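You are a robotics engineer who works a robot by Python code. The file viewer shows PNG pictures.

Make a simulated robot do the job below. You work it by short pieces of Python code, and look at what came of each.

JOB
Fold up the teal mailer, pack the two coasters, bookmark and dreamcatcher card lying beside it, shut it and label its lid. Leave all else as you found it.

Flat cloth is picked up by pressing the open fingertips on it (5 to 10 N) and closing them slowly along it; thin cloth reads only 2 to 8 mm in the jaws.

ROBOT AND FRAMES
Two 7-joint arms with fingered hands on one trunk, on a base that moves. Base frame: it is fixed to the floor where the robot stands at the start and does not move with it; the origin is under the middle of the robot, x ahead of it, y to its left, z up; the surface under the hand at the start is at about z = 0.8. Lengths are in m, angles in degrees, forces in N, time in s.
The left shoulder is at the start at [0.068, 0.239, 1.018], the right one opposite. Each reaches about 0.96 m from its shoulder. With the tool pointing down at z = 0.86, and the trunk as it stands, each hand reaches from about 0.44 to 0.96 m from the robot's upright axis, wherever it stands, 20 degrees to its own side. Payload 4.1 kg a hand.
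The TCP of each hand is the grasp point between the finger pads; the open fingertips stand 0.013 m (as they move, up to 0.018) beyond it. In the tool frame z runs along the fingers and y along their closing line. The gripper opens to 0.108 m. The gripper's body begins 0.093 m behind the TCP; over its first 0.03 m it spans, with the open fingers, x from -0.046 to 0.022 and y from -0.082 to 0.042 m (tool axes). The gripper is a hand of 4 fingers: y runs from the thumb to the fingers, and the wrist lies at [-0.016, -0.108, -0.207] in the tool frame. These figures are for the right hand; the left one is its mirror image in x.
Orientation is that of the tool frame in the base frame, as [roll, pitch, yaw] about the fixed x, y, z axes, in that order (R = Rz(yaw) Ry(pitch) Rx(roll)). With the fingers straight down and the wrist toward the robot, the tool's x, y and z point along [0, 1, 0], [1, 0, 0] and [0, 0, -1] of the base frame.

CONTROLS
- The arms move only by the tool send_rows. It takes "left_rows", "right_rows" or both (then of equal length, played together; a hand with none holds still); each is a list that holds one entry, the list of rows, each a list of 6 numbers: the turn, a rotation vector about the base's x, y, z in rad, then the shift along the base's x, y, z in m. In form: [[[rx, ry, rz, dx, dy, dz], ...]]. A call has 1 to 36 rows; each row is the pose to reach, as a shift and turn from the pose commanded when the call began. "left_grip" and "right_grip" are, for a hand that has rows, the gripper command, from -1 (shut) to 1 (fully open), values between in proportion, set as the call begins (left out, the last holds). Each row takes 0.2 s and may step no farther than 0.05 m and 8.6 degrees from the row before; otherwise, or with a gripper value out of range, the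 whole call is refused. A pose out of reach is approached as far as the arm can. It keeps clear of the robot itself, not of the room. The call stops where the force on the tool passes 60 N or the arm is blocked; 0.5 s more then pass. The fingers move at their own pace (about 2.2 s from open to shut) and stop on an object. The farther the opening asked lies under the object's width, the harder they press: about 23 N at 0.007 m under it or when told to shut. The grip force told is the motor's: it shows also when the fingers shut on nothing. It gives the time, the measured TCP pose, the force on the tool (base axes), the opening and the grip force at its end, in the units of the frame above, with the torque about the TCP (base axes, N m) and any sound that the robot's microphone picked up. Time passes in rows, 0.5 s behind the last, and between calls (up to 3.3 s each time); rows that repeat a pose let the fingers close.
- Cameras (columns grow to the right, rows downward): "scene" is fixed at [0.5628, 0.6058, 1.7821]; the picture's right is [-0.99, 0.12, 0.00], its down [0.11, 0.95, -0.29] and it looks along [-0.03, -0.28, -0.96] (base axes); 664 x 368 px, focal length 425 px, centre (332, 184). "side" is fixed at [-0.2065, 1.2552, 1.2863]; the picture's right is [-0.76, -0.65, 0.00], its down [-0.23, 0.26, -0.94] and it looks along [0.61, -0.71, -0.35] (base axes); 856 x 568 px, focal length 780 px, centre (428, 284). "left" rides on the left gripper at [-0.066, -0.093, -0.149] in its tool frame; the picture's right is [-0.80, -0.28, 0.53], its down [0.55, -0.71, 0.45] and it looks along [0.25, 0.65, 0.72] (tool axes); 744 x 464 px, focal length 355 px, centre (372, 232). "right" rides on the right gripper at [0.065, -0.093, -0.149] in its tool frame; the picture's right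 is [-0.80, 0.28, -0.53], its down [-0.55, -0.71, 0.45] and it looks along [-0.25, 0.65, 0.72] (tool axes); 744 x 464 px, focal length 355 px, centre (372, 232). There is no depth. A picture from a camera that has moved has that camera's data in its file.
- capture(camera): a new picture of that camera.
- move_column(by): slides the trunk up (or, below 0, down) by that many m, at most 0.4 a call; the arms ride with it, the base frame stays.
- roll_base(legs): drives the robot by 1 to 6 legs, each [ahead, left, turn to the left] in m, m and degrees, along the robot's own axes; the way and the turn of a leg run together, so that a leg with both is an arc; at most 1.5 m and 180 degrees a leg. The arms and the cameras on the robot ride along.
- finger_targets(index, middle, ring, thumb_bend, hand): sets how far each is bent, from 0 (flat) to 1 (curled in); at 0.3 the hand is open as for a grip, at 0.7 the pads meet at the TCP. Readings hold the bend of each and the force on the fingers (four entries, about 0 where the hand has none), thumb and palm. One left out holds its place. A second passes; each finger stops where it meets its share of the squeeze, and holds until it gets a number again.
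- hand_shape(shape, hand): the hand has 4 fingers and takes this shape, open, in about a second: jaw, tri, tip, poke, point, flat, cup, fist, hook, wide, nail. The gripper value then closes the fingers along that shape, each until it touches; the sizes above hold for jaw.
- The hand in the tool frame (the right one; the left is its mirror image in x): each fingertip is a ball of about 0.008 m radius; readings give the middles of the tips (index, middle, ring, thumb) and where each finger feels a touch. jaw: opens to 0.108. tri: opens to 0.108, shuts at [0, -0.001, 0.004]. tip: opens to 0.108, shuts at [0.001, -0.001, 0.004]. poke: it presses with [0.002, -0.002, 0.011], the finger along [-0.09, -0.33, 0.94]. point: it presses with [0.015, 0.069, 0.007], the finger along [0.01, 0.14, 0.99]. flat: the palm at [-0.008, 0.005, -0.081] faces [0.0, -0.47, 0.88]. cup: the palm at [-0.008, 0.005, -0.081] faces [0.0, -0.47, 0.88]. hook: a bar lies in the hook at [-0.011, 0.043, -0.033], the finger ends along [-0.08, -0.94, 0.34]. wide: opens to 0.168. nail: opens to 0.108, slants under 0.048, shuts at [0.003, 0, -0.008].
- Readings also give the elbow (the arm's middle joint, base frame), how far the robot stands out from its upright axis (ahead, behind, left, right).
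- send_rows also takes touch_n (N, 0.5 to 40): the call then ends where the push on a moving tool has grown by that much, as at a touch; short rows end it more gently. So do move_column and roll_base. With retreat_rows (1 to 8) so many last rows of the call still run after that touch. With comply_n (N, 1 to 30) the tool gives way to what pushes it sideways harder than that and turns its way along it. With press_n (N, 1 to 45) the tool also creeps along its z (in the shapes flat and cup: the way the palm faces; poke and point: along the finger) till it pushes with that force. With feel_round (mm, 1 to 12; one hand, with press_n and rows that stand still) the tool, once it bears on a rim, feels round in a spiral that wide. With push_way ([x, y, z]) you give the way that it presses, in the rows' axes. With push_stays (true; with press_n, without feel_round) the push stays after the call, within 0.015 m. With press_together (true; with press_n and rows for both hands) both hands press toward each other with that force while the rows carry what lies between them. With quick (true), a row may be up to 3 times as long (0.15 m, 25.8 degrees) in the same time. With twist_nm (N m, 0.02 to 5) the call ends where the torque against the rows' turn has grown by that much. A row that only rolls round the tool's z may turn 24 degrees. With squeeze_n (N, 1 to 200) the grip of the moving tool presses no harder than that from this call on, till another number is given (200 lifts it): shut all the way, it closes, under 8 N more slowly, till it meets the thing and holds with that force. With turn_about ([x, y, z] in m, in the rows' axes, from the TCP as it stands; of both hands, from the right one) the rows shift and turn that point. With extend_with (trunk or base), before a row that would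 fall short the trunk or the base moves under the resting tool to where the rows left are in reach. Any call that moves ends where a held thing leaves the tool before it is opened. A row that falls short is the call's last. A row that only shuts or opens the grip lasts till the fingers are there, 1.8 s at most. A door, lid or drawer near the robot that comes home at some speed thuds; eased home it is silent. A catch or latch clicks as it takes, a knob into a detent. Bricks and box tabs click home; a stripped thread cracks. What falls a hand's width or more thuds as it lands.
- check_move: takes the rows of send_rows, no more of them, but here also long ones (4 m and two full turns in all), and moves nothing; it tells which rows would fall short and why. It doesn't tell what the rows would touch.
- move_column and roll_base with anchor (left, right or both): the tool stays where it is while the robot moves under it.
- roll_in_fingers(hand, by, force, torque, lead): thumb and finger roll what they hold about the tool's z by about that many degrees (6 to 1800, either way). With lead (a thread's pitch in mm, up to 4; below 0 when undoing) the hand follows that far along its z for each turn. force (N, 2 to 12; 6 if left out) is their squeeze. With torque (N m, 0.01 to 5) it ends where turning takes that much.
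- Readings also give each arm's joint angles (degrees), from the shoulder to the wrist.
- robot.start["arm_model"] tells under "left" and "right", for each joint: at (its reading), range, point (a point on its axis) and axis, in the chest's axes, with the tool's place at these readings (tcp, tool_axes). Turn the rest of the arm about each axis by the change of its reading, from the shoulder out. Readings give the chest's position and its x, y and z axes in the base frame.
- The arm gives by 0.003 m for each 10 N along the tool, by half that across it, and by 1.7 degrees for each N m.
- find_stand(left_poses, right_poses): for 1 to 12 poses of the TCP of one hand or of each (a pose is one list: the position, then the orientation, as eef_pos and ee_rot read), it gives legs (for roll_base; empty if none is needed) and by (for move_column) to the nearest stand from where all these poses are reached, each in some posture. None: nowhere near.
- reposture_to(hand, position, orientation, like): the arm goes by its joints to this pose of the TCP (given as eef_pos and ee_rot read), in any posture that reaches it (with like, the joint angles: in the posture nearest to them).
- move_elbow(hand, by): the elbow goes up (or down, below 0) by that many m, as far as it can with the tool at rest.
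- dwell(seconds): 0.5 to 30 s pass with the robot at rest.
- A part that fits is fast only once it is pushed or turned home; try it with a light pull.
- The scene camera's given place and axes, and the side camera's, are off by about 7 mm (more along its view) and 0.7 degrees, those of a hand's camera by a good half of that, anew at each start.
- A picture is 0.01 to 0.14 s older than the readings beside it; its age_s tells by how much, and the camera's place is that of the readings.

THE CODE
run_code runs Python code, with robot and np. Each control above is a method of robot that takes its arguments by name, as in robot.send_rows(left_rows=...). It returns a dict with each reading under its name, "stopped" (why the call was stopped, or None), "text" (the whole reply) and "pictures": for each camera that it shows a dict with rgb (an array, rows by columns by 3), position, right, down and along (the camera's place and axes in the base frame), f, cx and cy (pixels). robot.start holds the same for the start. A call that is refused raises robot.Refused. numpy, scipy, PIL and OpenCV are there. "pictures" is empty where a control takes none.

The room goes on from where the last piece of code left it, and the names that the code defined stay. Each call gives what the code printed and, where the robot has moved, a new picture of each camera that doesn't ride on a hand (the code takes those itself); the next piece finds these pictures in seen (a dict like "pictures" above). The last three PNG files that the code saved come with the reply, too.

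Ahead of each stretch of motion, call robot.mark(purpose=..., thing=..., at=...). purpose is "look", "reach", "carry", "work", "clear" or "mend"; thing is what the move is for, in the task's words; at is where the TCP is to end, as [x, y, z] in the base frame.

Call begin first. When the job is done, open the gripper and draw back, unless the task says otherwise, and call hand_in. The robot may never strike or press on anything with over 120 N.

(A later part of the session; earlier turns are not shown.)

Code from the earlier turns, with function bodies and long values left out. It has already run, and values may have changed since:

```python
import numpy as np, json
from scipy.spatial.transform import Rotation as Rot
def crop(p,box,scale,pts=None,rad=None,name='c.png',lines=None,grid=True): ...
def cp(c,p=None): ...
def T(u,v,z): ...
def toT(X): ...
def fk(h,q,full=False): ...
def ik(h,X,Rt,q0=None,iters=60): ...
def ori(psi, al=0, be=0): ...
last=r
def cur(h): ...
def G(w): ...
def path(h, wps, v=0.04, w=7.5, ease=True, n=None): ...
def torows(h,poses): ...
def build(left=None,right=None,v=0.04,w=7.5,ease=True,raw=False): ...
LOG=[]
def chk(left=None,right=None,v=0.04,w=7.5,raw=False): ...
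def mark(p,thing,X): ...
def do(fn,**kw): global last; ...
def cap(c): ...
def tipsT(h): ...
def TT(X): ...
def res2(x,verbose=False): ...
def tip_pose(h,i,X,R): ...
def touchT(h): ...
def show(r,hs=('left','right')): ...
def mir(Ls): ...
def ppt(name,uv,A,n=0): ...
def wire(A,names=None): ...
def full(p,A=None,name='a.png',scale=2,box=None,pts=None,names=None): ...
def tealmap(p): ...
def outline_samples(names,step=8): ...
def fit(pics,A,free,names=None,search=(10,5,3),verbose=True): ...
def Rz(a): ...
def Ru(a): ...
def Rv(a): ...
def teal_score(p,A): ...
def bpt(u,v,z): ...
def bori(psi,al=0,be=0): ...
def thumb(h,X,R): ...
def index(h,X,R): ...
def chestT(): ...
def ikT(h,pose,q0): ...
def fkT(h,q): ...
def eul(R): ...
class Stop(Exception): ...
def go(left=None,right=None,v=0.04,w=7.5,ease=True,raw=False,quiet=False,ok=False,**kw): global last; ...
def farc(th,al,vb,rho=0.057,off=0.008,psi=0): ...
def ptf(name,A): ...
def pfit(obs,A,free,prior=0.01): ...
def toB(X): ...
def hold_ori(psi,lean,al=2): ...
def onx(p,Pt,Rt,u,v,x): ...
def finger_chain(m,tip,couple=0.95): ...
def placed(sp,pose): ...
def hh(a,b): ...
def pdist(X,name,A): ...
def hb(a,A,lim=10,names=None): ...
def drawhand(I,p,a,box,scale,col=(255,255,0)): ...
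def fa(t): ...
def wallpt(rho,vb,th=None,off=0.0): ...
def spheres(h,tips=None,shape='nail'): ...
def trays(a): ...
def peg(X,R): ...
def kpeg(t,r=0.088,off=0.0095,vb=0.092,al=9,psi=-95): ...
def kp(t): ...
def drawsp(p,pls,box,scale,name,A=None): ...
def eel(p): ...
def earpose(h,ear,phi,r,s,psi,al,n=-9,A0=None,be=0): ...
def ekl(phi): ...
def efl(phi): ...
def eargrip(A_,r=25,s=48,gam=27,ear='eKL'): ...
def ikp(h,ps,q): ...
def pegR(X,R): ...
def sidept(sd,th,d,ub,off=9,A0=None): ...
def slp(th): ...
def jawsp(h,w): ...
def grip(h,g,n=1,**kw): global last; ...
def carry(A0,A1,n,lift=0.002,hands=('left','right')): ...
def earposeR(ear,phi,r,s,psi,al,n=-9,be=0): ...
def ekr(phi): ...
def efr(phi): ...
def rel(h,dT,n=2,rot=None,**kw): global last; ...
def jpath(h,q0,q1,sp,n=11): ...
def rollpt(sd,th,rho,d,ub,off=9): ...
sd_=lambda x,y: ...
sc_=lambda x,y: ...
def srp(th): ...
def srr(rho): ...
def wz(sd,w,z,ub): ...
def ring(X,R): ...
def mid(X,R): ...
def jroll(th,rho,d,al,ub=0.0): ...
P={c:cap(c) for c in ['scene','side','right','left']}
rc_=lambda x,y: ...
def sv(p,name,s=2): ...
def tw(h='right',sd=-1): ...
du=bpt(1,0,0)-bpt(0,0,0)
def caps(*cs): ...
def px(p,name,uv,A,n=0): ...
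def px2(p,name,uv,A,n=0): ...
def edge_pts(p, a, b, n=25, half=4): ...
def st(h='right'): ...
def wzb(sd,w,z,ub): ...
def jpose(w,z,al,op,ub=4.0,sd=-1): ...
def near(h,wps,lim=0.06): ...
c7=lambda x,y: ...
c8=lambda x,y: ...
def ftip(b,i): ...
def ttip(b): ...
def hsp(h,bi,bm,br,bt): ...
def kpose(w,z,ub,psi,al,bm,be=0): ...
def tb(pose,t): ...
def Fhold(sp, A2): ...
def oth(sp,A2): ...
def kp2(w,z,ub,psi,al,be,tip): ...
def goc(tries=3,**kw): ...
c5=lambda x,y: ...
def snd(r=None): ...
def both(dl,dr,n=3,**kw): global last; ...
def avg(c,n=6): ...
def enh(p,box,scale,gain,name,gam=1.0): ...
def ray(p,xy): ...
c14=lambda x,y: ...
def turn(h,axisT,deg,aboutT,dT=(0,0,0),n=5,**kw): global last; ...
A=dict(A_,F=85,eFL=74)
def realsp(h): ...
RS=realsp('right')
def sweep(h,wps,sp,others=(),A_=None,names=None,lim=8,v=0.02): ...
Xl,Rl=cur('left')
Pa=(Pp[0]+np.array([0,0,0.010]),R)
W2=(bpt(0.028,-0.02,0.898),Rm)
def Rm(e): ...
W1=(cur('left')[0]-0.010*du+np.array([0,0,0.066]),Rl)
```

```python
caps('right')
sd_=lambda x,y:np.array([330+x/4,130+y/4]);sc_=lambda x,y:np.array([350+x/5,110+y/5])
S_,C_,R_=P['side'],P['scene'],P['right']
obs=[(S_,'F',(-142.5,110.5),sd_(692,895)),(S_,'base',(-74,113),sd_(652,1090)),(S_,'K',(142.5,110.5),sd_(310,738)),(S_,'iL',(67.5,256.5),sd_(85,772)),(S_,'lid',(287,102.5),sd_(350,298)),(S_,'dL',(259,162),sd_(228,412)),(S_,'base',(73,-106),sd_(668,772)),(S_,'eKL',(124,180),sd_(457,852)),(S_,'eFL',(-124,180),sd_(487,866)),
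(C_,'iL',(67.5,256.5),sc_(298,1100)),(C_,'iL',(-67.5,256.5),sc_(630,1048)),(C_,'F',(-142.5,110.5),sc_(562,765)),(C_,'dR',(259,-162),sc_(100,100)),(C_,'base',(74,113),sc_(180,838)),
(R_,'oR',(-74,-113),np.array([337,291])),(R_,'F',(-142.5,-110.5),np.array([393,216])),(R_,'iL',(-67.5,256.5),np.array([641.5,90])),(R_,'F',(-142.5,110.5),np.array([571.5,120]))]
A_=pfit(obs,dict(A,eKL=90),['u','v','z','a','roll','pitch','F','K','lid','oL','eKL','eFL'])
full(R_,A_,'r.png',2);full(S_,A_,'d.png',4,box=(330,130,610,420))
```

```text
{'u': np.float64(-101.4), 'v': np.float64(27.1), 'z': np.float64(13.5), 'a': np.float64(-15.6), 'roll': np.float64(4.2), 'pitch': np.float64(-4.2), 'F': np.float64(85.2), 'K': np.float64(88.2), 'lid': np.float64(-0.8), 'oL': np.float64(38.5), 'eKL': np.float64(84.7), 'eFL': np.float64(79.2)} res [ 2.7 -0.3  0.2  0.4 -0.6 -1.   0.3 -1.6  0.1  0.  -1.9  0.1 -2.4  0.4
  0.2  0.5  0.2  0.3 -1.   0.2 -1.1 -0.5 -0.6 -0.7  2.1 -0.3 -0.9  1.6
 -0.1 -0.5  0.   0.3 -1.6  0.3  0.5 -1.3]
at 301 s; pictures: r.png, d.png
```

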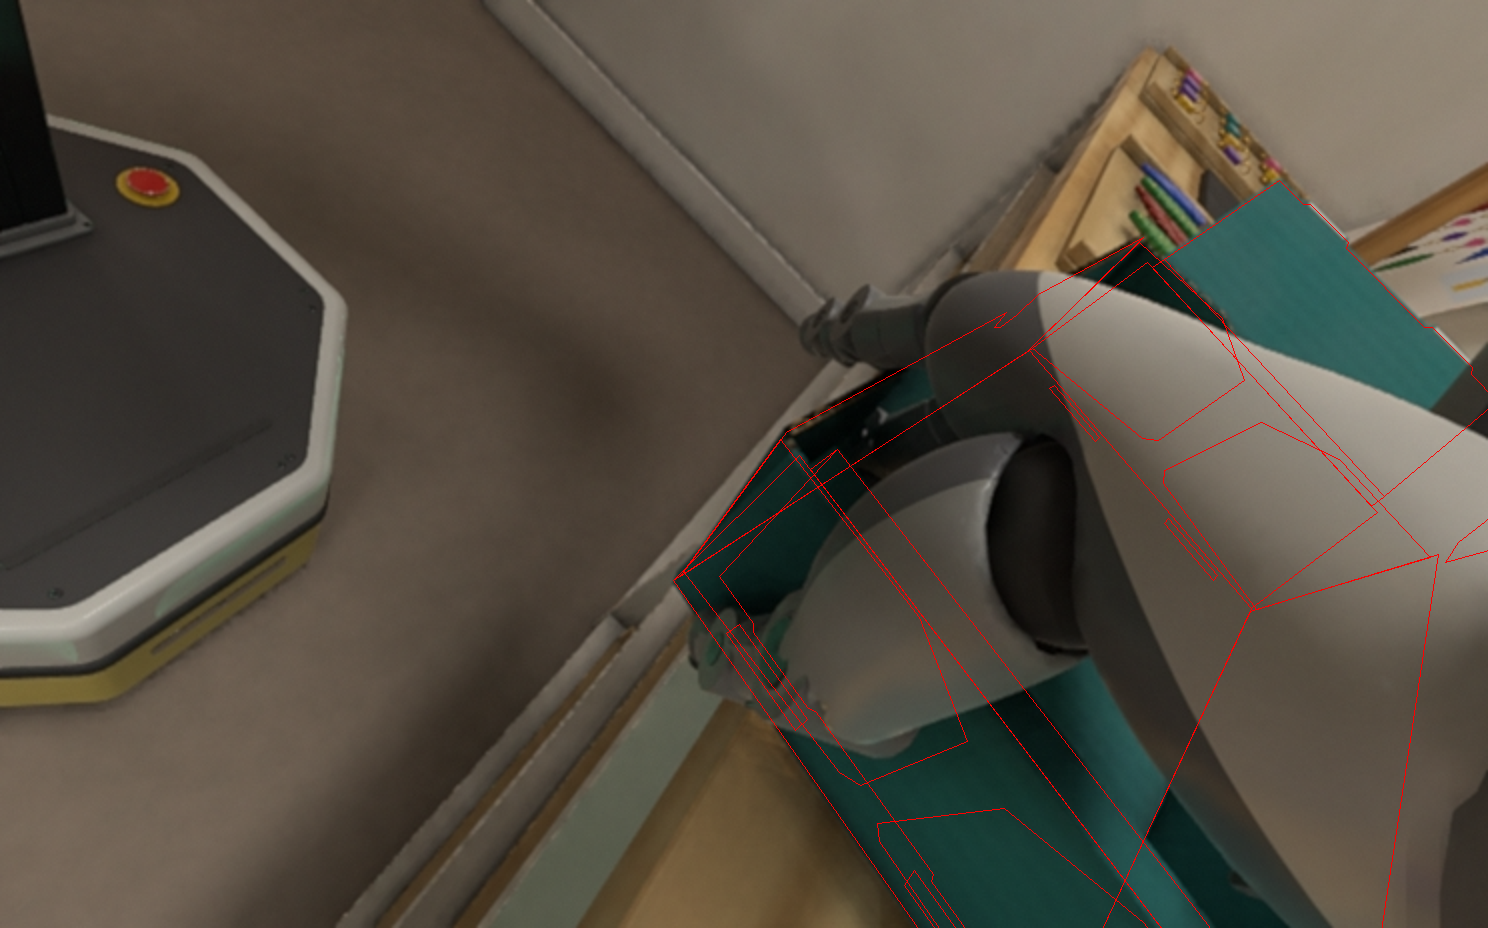

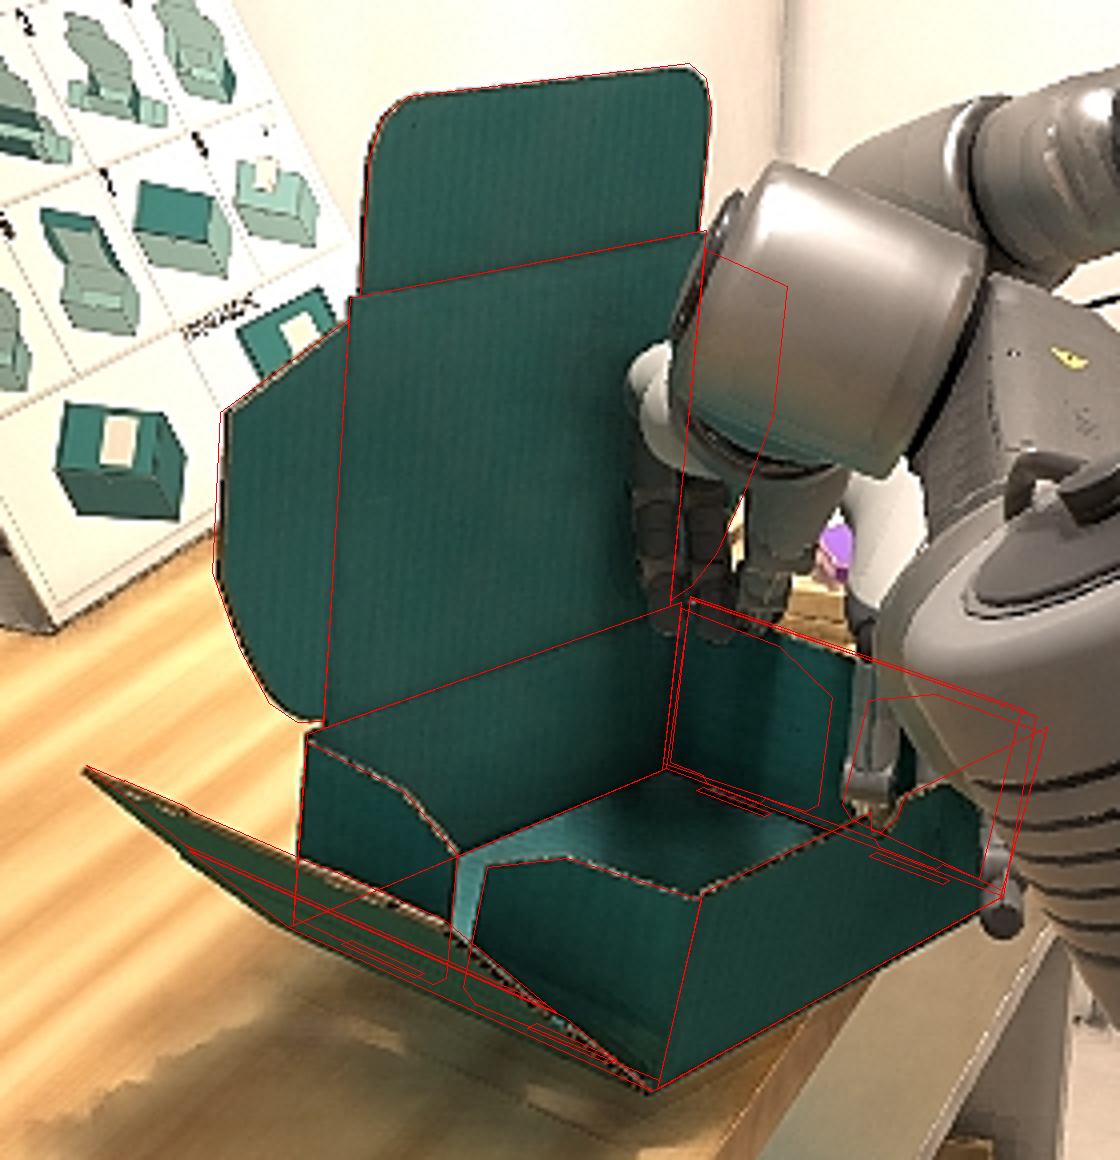

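```python
A=dict(A_)
RS=realsp('right');tl=np.array(last['left_fingertips']);print(tl)
JS=spheres('left',tl,'jaw')
Xl,Rl=cur('left')
for ub in (15,25,35):
    rp=ppt('tR',(ub,-188.5),A,-1.25);print(ub,rp,ppt('tR',(ub,-188.5),A,1.25))
ridge=ppt('tR',(25,-189),A)
print('idx now',Xl+Rl@tl[0])
for psi,al,be,ub in [(-52,20,-3,25),(-52,20,0,22),(-45,20,-3,25),(-45,25,-5,22),(-52,25,-5,18),(-40,25,-5,25)]:
    R=bori(psi,al,be);rp=ppt('tR',(ub,-189),A)
    for dz in (0.010,0.002):
        ps=(rp+np.array([0,0,dz])-R@tl[0],R);sp=placed(JS,ps)
        print(psi,al,be,ub,dz,hh(sp,RS),hb(sp,A,12,['lid','dR','K','iR']),ikp('left',ps,np.array(last['left_joint angles']))[1:])
print(hh(placed(JS,(Xl,Rl)),RS),hb(placed(JS,(Xl,Rl)),A,12,['lid','dR','K','iR','tR']))
```

```text
[[-0.0113  0.0069  0.0048]
 [ 0.0105 -0.0015  0.002 ]
 [ 0.0266  0.0033  0.0003]
 [-0.003   0.0023  0.0015]]
15 [-0.12211738 -0.08525124  0.88102537] [-0.12161029 -0.08401027  0.87891519]
25 [-0.11250963 -0.08792499  0.88176177] [-0.11200254 -0.08668403  0.87965159]
35 [-0.10290189 -0.09059875  0.88249818] [-0.1023948  -0.08935778  0.880388  ]
idx now [-0.10453318 -0.07408317  0.8955013 ]
-52 20 -3 25 0.01 (9, 'i1', 'palm') {'lid': (2, 'palm'), 'iR': (1, 'i3')} (0.0, 42)
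-52 20 -3 25 0.002 (10, 'i1', 'palm') {'lid': (3, 'palm'), 'iR': (-7, 'i3')} (0.0, 43)
-52 20 0 22 0.01 (4, 'i1', 'palm') {'lid': (9, 'palm'), 'iR': (1, 'i3')} (0.0, 40)
-52 20 0 22 0.002 (4, 'i1', 'palm') {'lid': (9, 'palm'), 'iR': (-7, 'i3')} (0.0, 41)
-45 20 -3 25 0.01 (7, 't2', 'palm') {'lid': (7, 'palm'), 'iR': (1, 'i3')} (0.0, 40)
-45 20 -3 25 0.002 (5, 't1', 'palm') {'lid': (8, 'palm'), 'iR': (-7, 'i3')} (0.0, 41)
-45 25 -5 22 0.01 (5, 't1', 'palm') {'iR': (1, 'i3')} (0.0, 40)
-45 25 -5 22 0.002 (2, 't1', 'palm') {'iR': (-7, 'i3')} (0.0, 41)
-52 25 -5 18 0.01 (5, 'i1', 'palm') {'iR': (1, 'i3')} (0.0, 41)
-52 25 -5 18 0.002 (5, 't1', 'palm') {'iR': (-7, 'i3')} (0.0, 42)
-40 25 -5 25 0.01 (3, 't1', 'palm') {'iR': (1, 'i3')} (0.0, 39)
-40 25 -5 25 0.002 (1, 't1', 'palm') {'iR': (-7, 'i3')} (0.0, 40)
(18, 't2', 'palm') {'lid': (4, 'palm'), 'iR': (11, 'i3'), 'tR': (11, 'i3')}
at 301 s; pictures: none, as the robot has not moved
```

```python
R=bori(-48,20,-3);rp=ppt('tR',(27,-188.5),A)
Pa=(rp+np.array([0,0,0.0125])-R@tl[0],R)
near('left',[Pa],0.03)
mark('work','top of the right side wall',Pa[0]-np.array([0,0,0.014]))
go(left=[Pa],v=0.008,w=3,ok=True)
do('send_rows',left_rows=[[[0]*6]*10],press_n=22,push_way=[0,0,-1],push_stays=True)
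st('left');st()
print([l for l in last['text'].split('\n') if not l.startswith(('left_','right_','chest','stands','robot','trunk'))])
caps('left','right','side')
sv(P['right'],'r.png');crop(P['side'],(450,260,580,370),9,name='d.png')
```

```text
t 302.9 stopped: None
  left T [-105.8  -76.7  894.4] rot [159.8, 3.2, 43.4] F [-0.3 -0.3 -0.2] w 0.0 ff [0.1, 0.1, 0.1, 0.1, 0.0, 0.0] q [51.6, 35.2, -71.0, 103.7, 41.5, -29.8, 25.0]
  right T [-184.6  -65.5  816.8] rot [-179.9, -0.7, -148.7] F [ 0.2 -0.1  0.6] w 0.0885 ff [1.1, 13.5, 10.5, 0.1, 20.0, 0.0] q [54.6, 44.2, -71.8, 104.5, 91.1, -52.7, -44.4]
     touch T [[-200.9, -14.4, 870.5], [-180.2, -58.8, 812.4], [-159.6, -63.8, 820.4], [-182.6, -67.1, 815.1]]
t 305.5 stopped: None
  left T [-104.2  -75.7  879.4] rot [158.9, 3.2, 43.3] F [ 2.4  3.5 20.7] w 0.0 ff [0.1, 0.0, 0.0, 0.0, 0.0, 0.0] q [50.4, 34.5, -71.3, 101.6, 41.1, -27.5, 23.7]
  right T [-187.1  -66.5  817.7] rot [179.4, -1.0, -149.1] F [ 0.  -4.  -0.1] w 0.0888 ff [0.4, 19.2, 6.2, 0.1, 21.7, 0.0] q [54.2, 44.3, -71.4, 104.0, 92.1, -52.6, -45.1]
     touch T [None, [-182.2, -59.8, 813.0], [-161.0, -65.7, 822.3], [-185.7, -68.1, 815.9]]
  >> left_still pressing with: 22
ff [0.1, 0.0, 0.0, 0.0, 0.0, 0.0] F [1.3, 4.1, 20.7] w 0.0 [[np.float64(25.2), np.float64(-118.0), np.float64(76.5)], [np.float64(32.2), np.float64(-93.3), np.float64(75.4)], [np.float64(45.0), np.float64(-81.7), np.float64(76.6)], [np.float64(26.6), np.float64(-107.0), np.float64(81.4)]]
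ff [0.4, 19.2, 6.2, 0.1, 21.7, 0.0] F [1.2, -3.8, -0.1] w 0.0888 [[np.float64(-113.6), np.float64(-35.8), np.float64(34.6)], [np.float64(-53.8), np.float64(-99.0), np.float64(15.7)], [np.float64(-32.1), np.float64(-99.9), np.float64(24.9)], [np.float64(-55.5), np.float64(-119.7), np.float64(14.7)]]
['time: 305.5', "left joints allow a turn about the tool's z of: [20.0, -70.0]"]
at 306 s; pictures: scene, side, r.png, d.png
```

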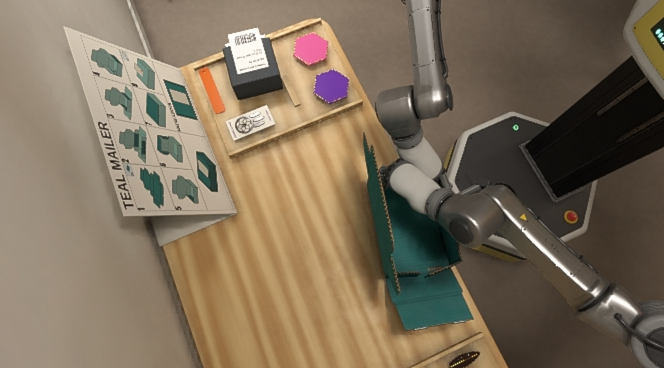

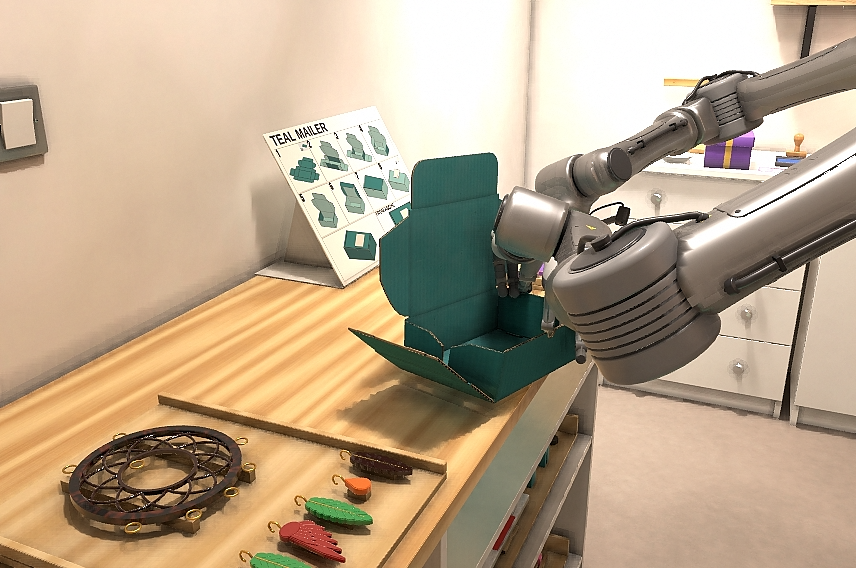

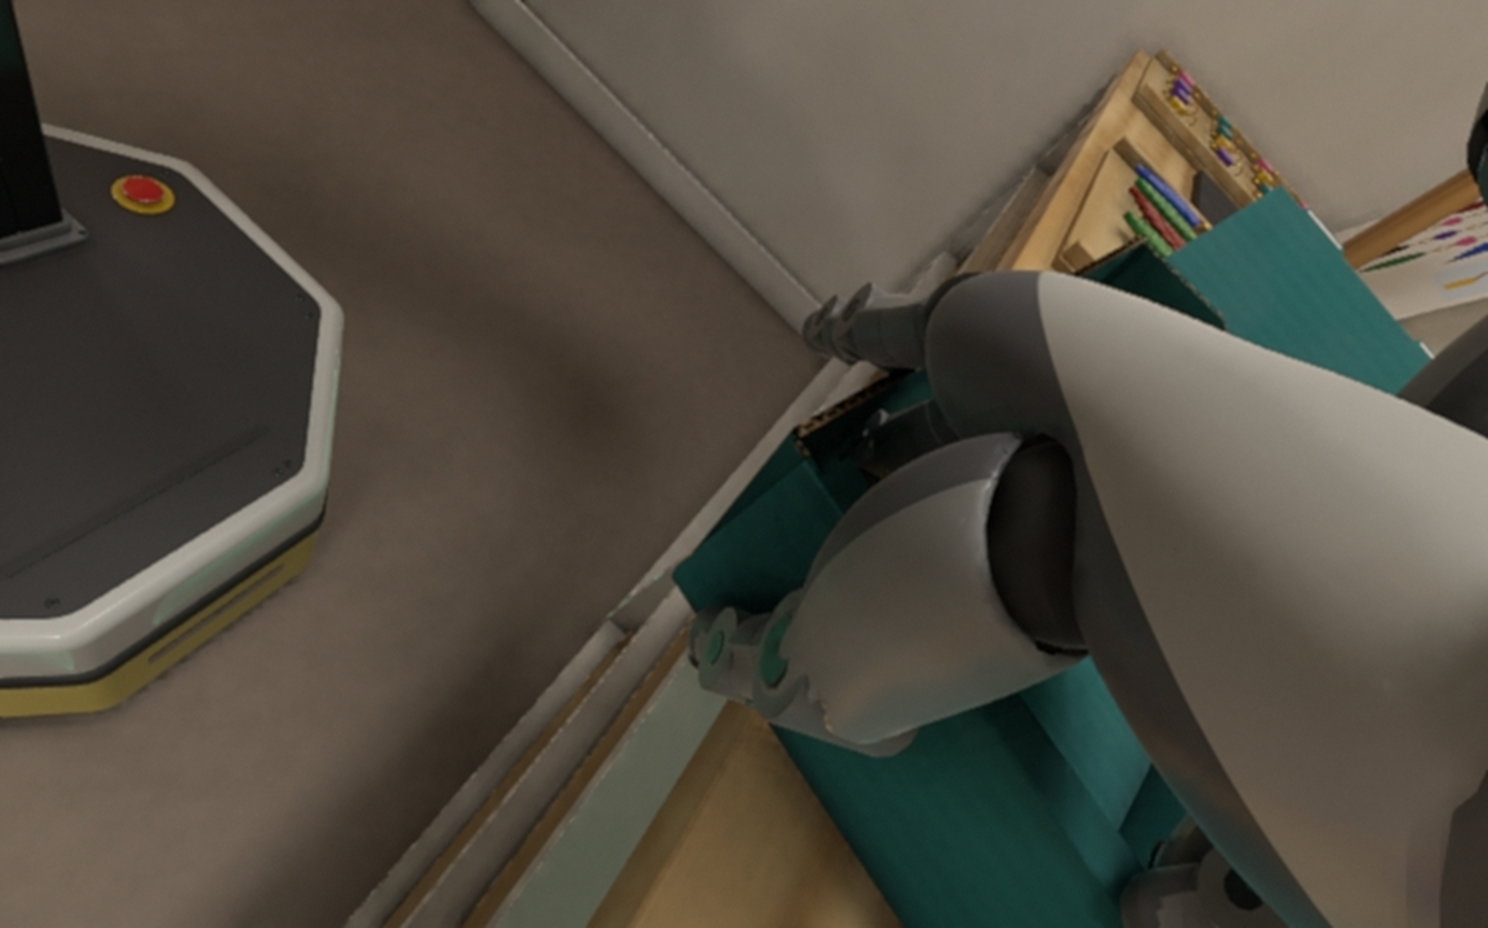

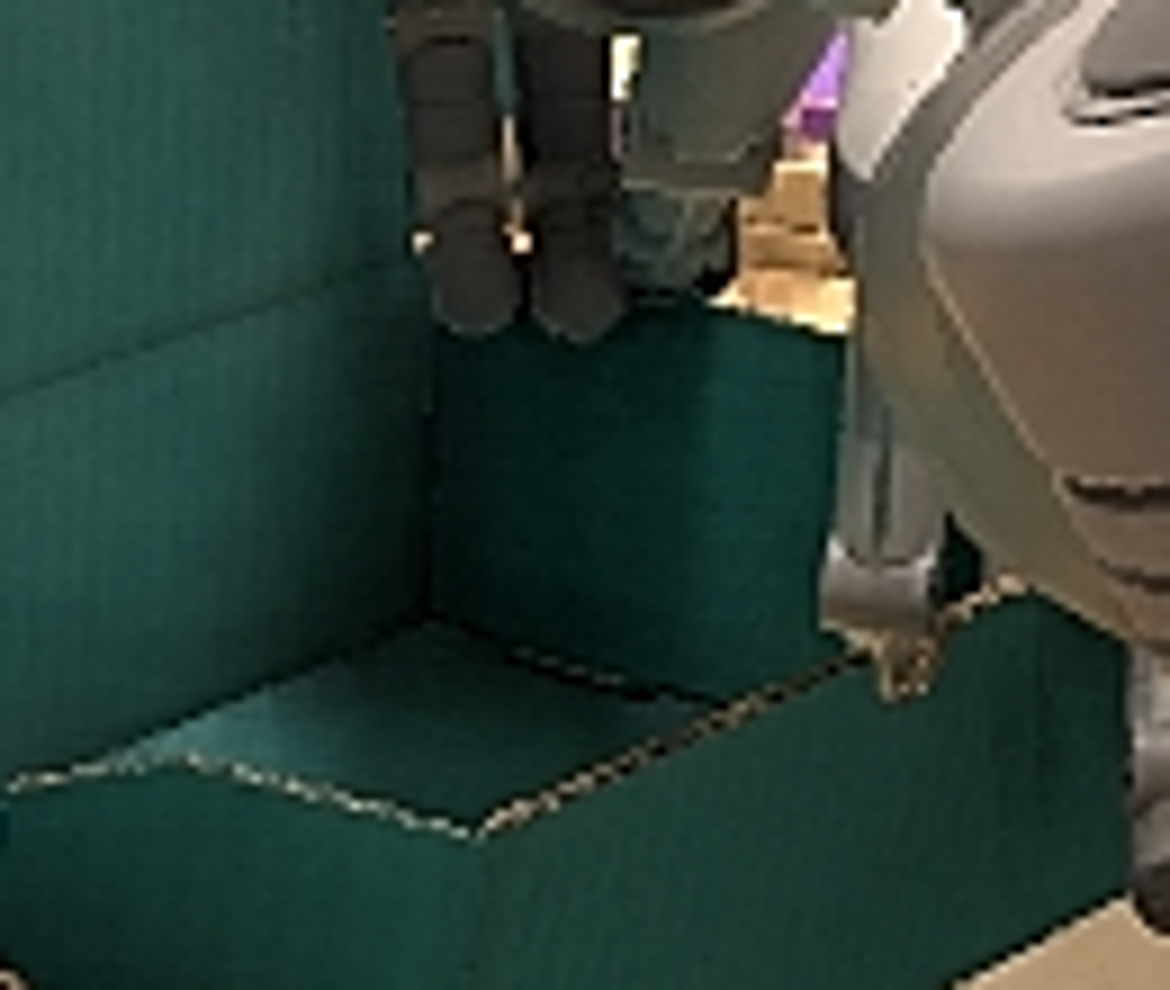

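```python
pr=avg('right');ps_=avg('side');pl=avg('left')
enh(pr,(490,320,640,464),7,2.0,'r.png',0.9)
enh(ps_,(485,305,545,350),18,3.0,'d.png',0.9)
enh(pl,(330,280,560,464),5,3.0,'l.png',0.9)
```

```text
at 306 s; pictures: r.png, d.png, l.png
```

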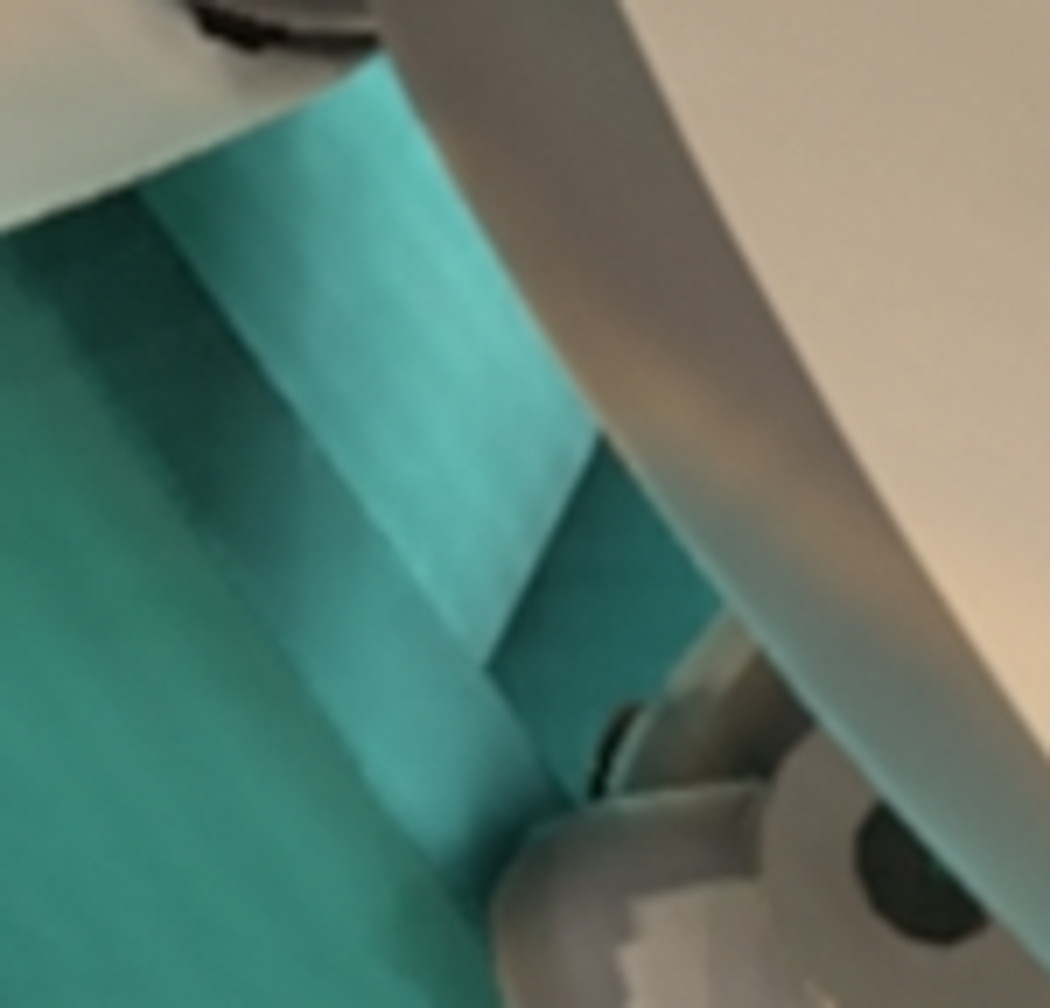

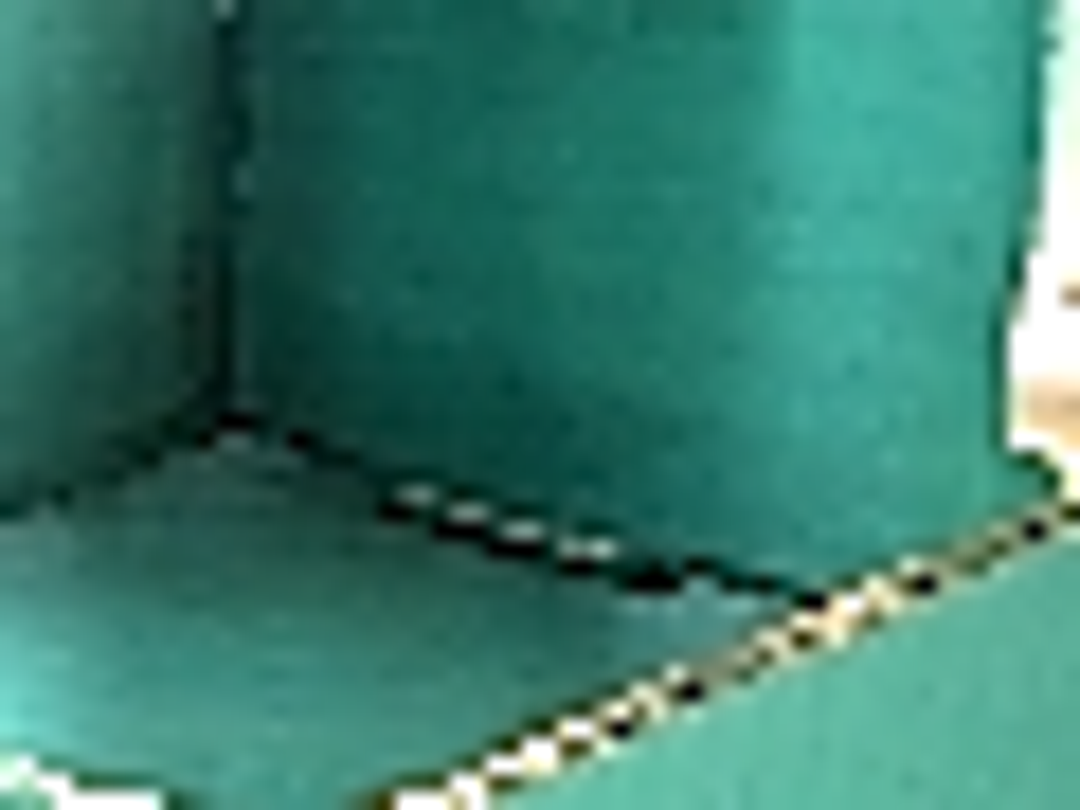

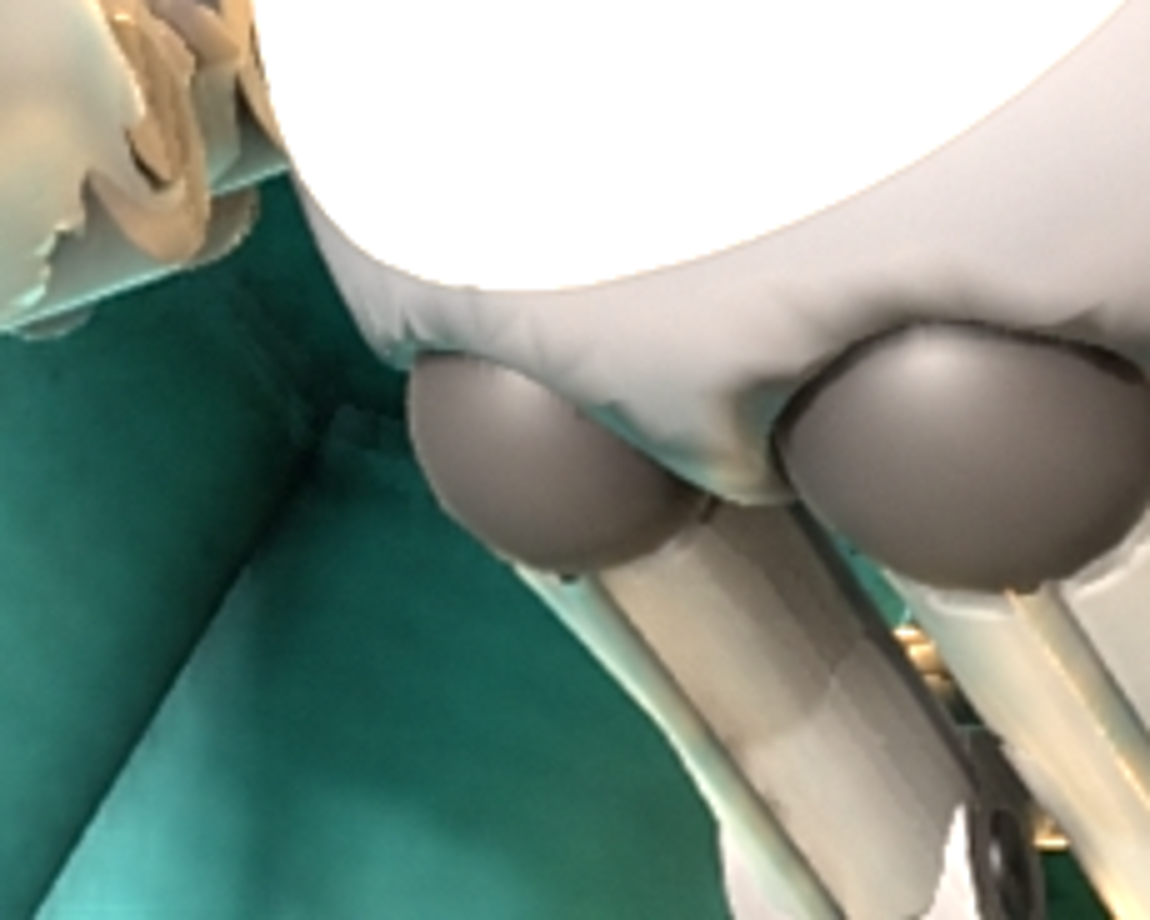

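```python
def sounds(n=10):
    for i,r in enumerate(LOG[-n:]):
        ls=[l for l in r['text'].split('\n') if any(s in l.lower() for s in ('click','sound','heard','thud','microph'))]
        if ls: print('SOUND',r['time'],ls)
sounds(len(LOG))
mark('work','right inner wall of the mailer',cur('right')[0])
do('finger_targets',middle=0.63,ring=0.66,thumb_bend=0.62,hand='right')
st();sounds(1)
pr=avg('right',3);ps_=avg('side')
enh(ps_,(485,305,545,350),18,3.0,'d.png',0.9);enh(pr,(290,150,700,464),3,1.5,'r.png',0.9)
```

```text
t 306.8 stopped: None
  left T [-104.6  -77.4  878.7] rot [159.0, 3.3, 43.3] F [ 0.2  2.1 20.8] w 0.0 ff [0.1, 0.0, 0.0, 0.0, 34.3, 0.0] q [50.2, 34.5, -71.3, 101.7, 41.0, -27.5, 23.8]
     touch T [None, None, None, [-107.1, -87.6, 876.9]]
  right T [-183.2  -66.9  818.6] rot [179.9, -0.5, -149.4] F [ 6.4 -3.5 -1.2] w 0.1014 ff [5.7, 12.7, 0.1, 0.0, 0.0, 0.1] q [54.4, 44.4, -71.6, 104.2, 91.1, -52.4, -44.4]
     touch T [[-202.0, -14.6, 873.7], [-194.6, -9.9, 853.3], None, None]
  >> left_still pressing with: 22
ff [5.7, 12.7, 0.1, 0.0, 0.0, 0.1] F [7.1, -1.5, -1.2] w 0.1014 [[np.float64(-112.9), np.float64(-33.6), np.float64(36.4)], [np.float64(-55.8), np.float64(-88.2), np.float64(16.8)], [np.float64(-33.0), np.float64(-86.3), np.float64(18.5)], [np.float64(-45.7), np.float64(-127.0), np.float64(15.7)]]
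at 307 s; pictures: scene, side, d.png, r.png
```

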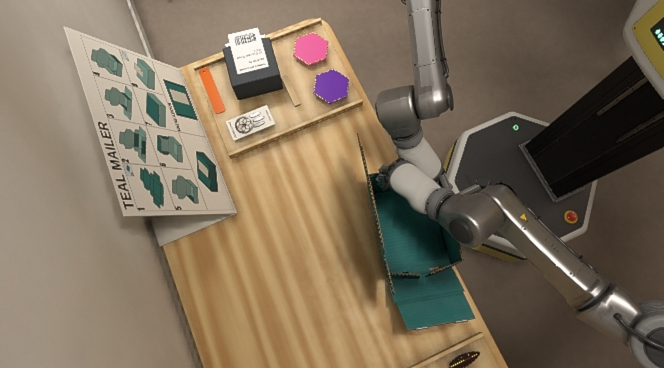

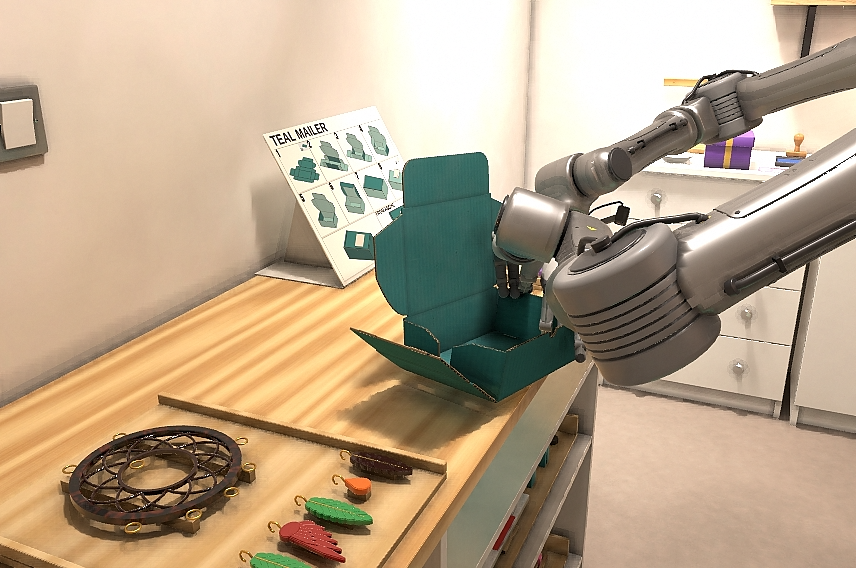

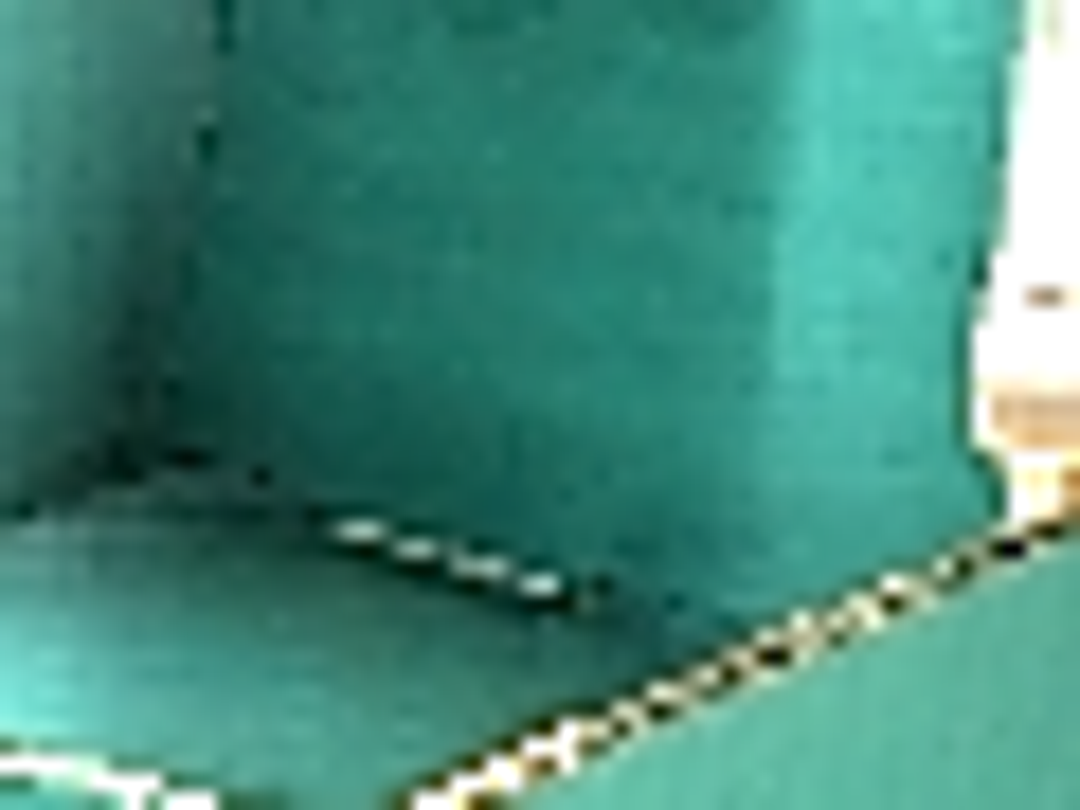

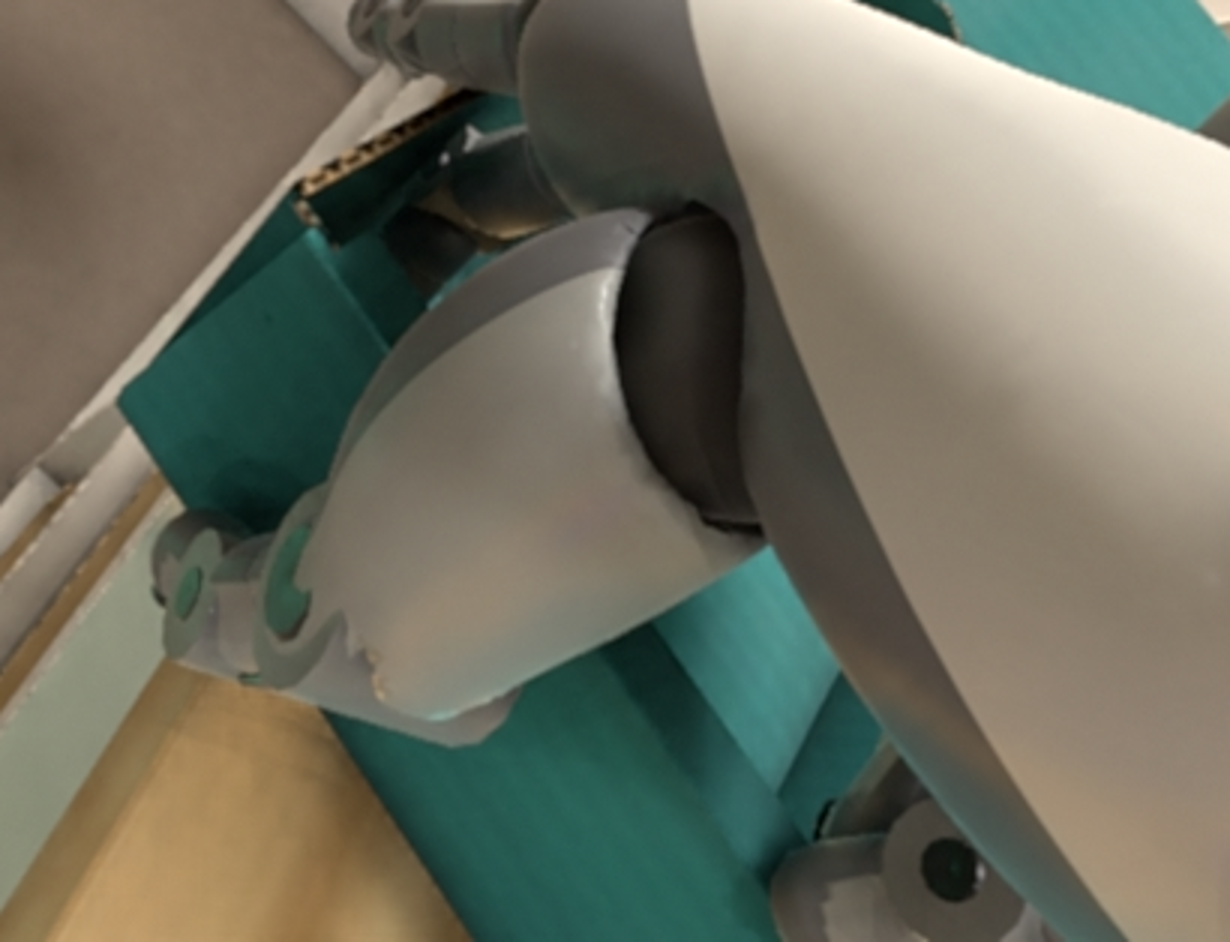

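```python
caps('side','scene','right')
crop(P['side'],(330,130,610,420),4,name='d.png')
crop(P['scene'],(350,110,500,350),5,name='s.png')
sv(P['right'],'r.png')
```

```text
at 307 s; pictures: d.png, s.png, r.png
```

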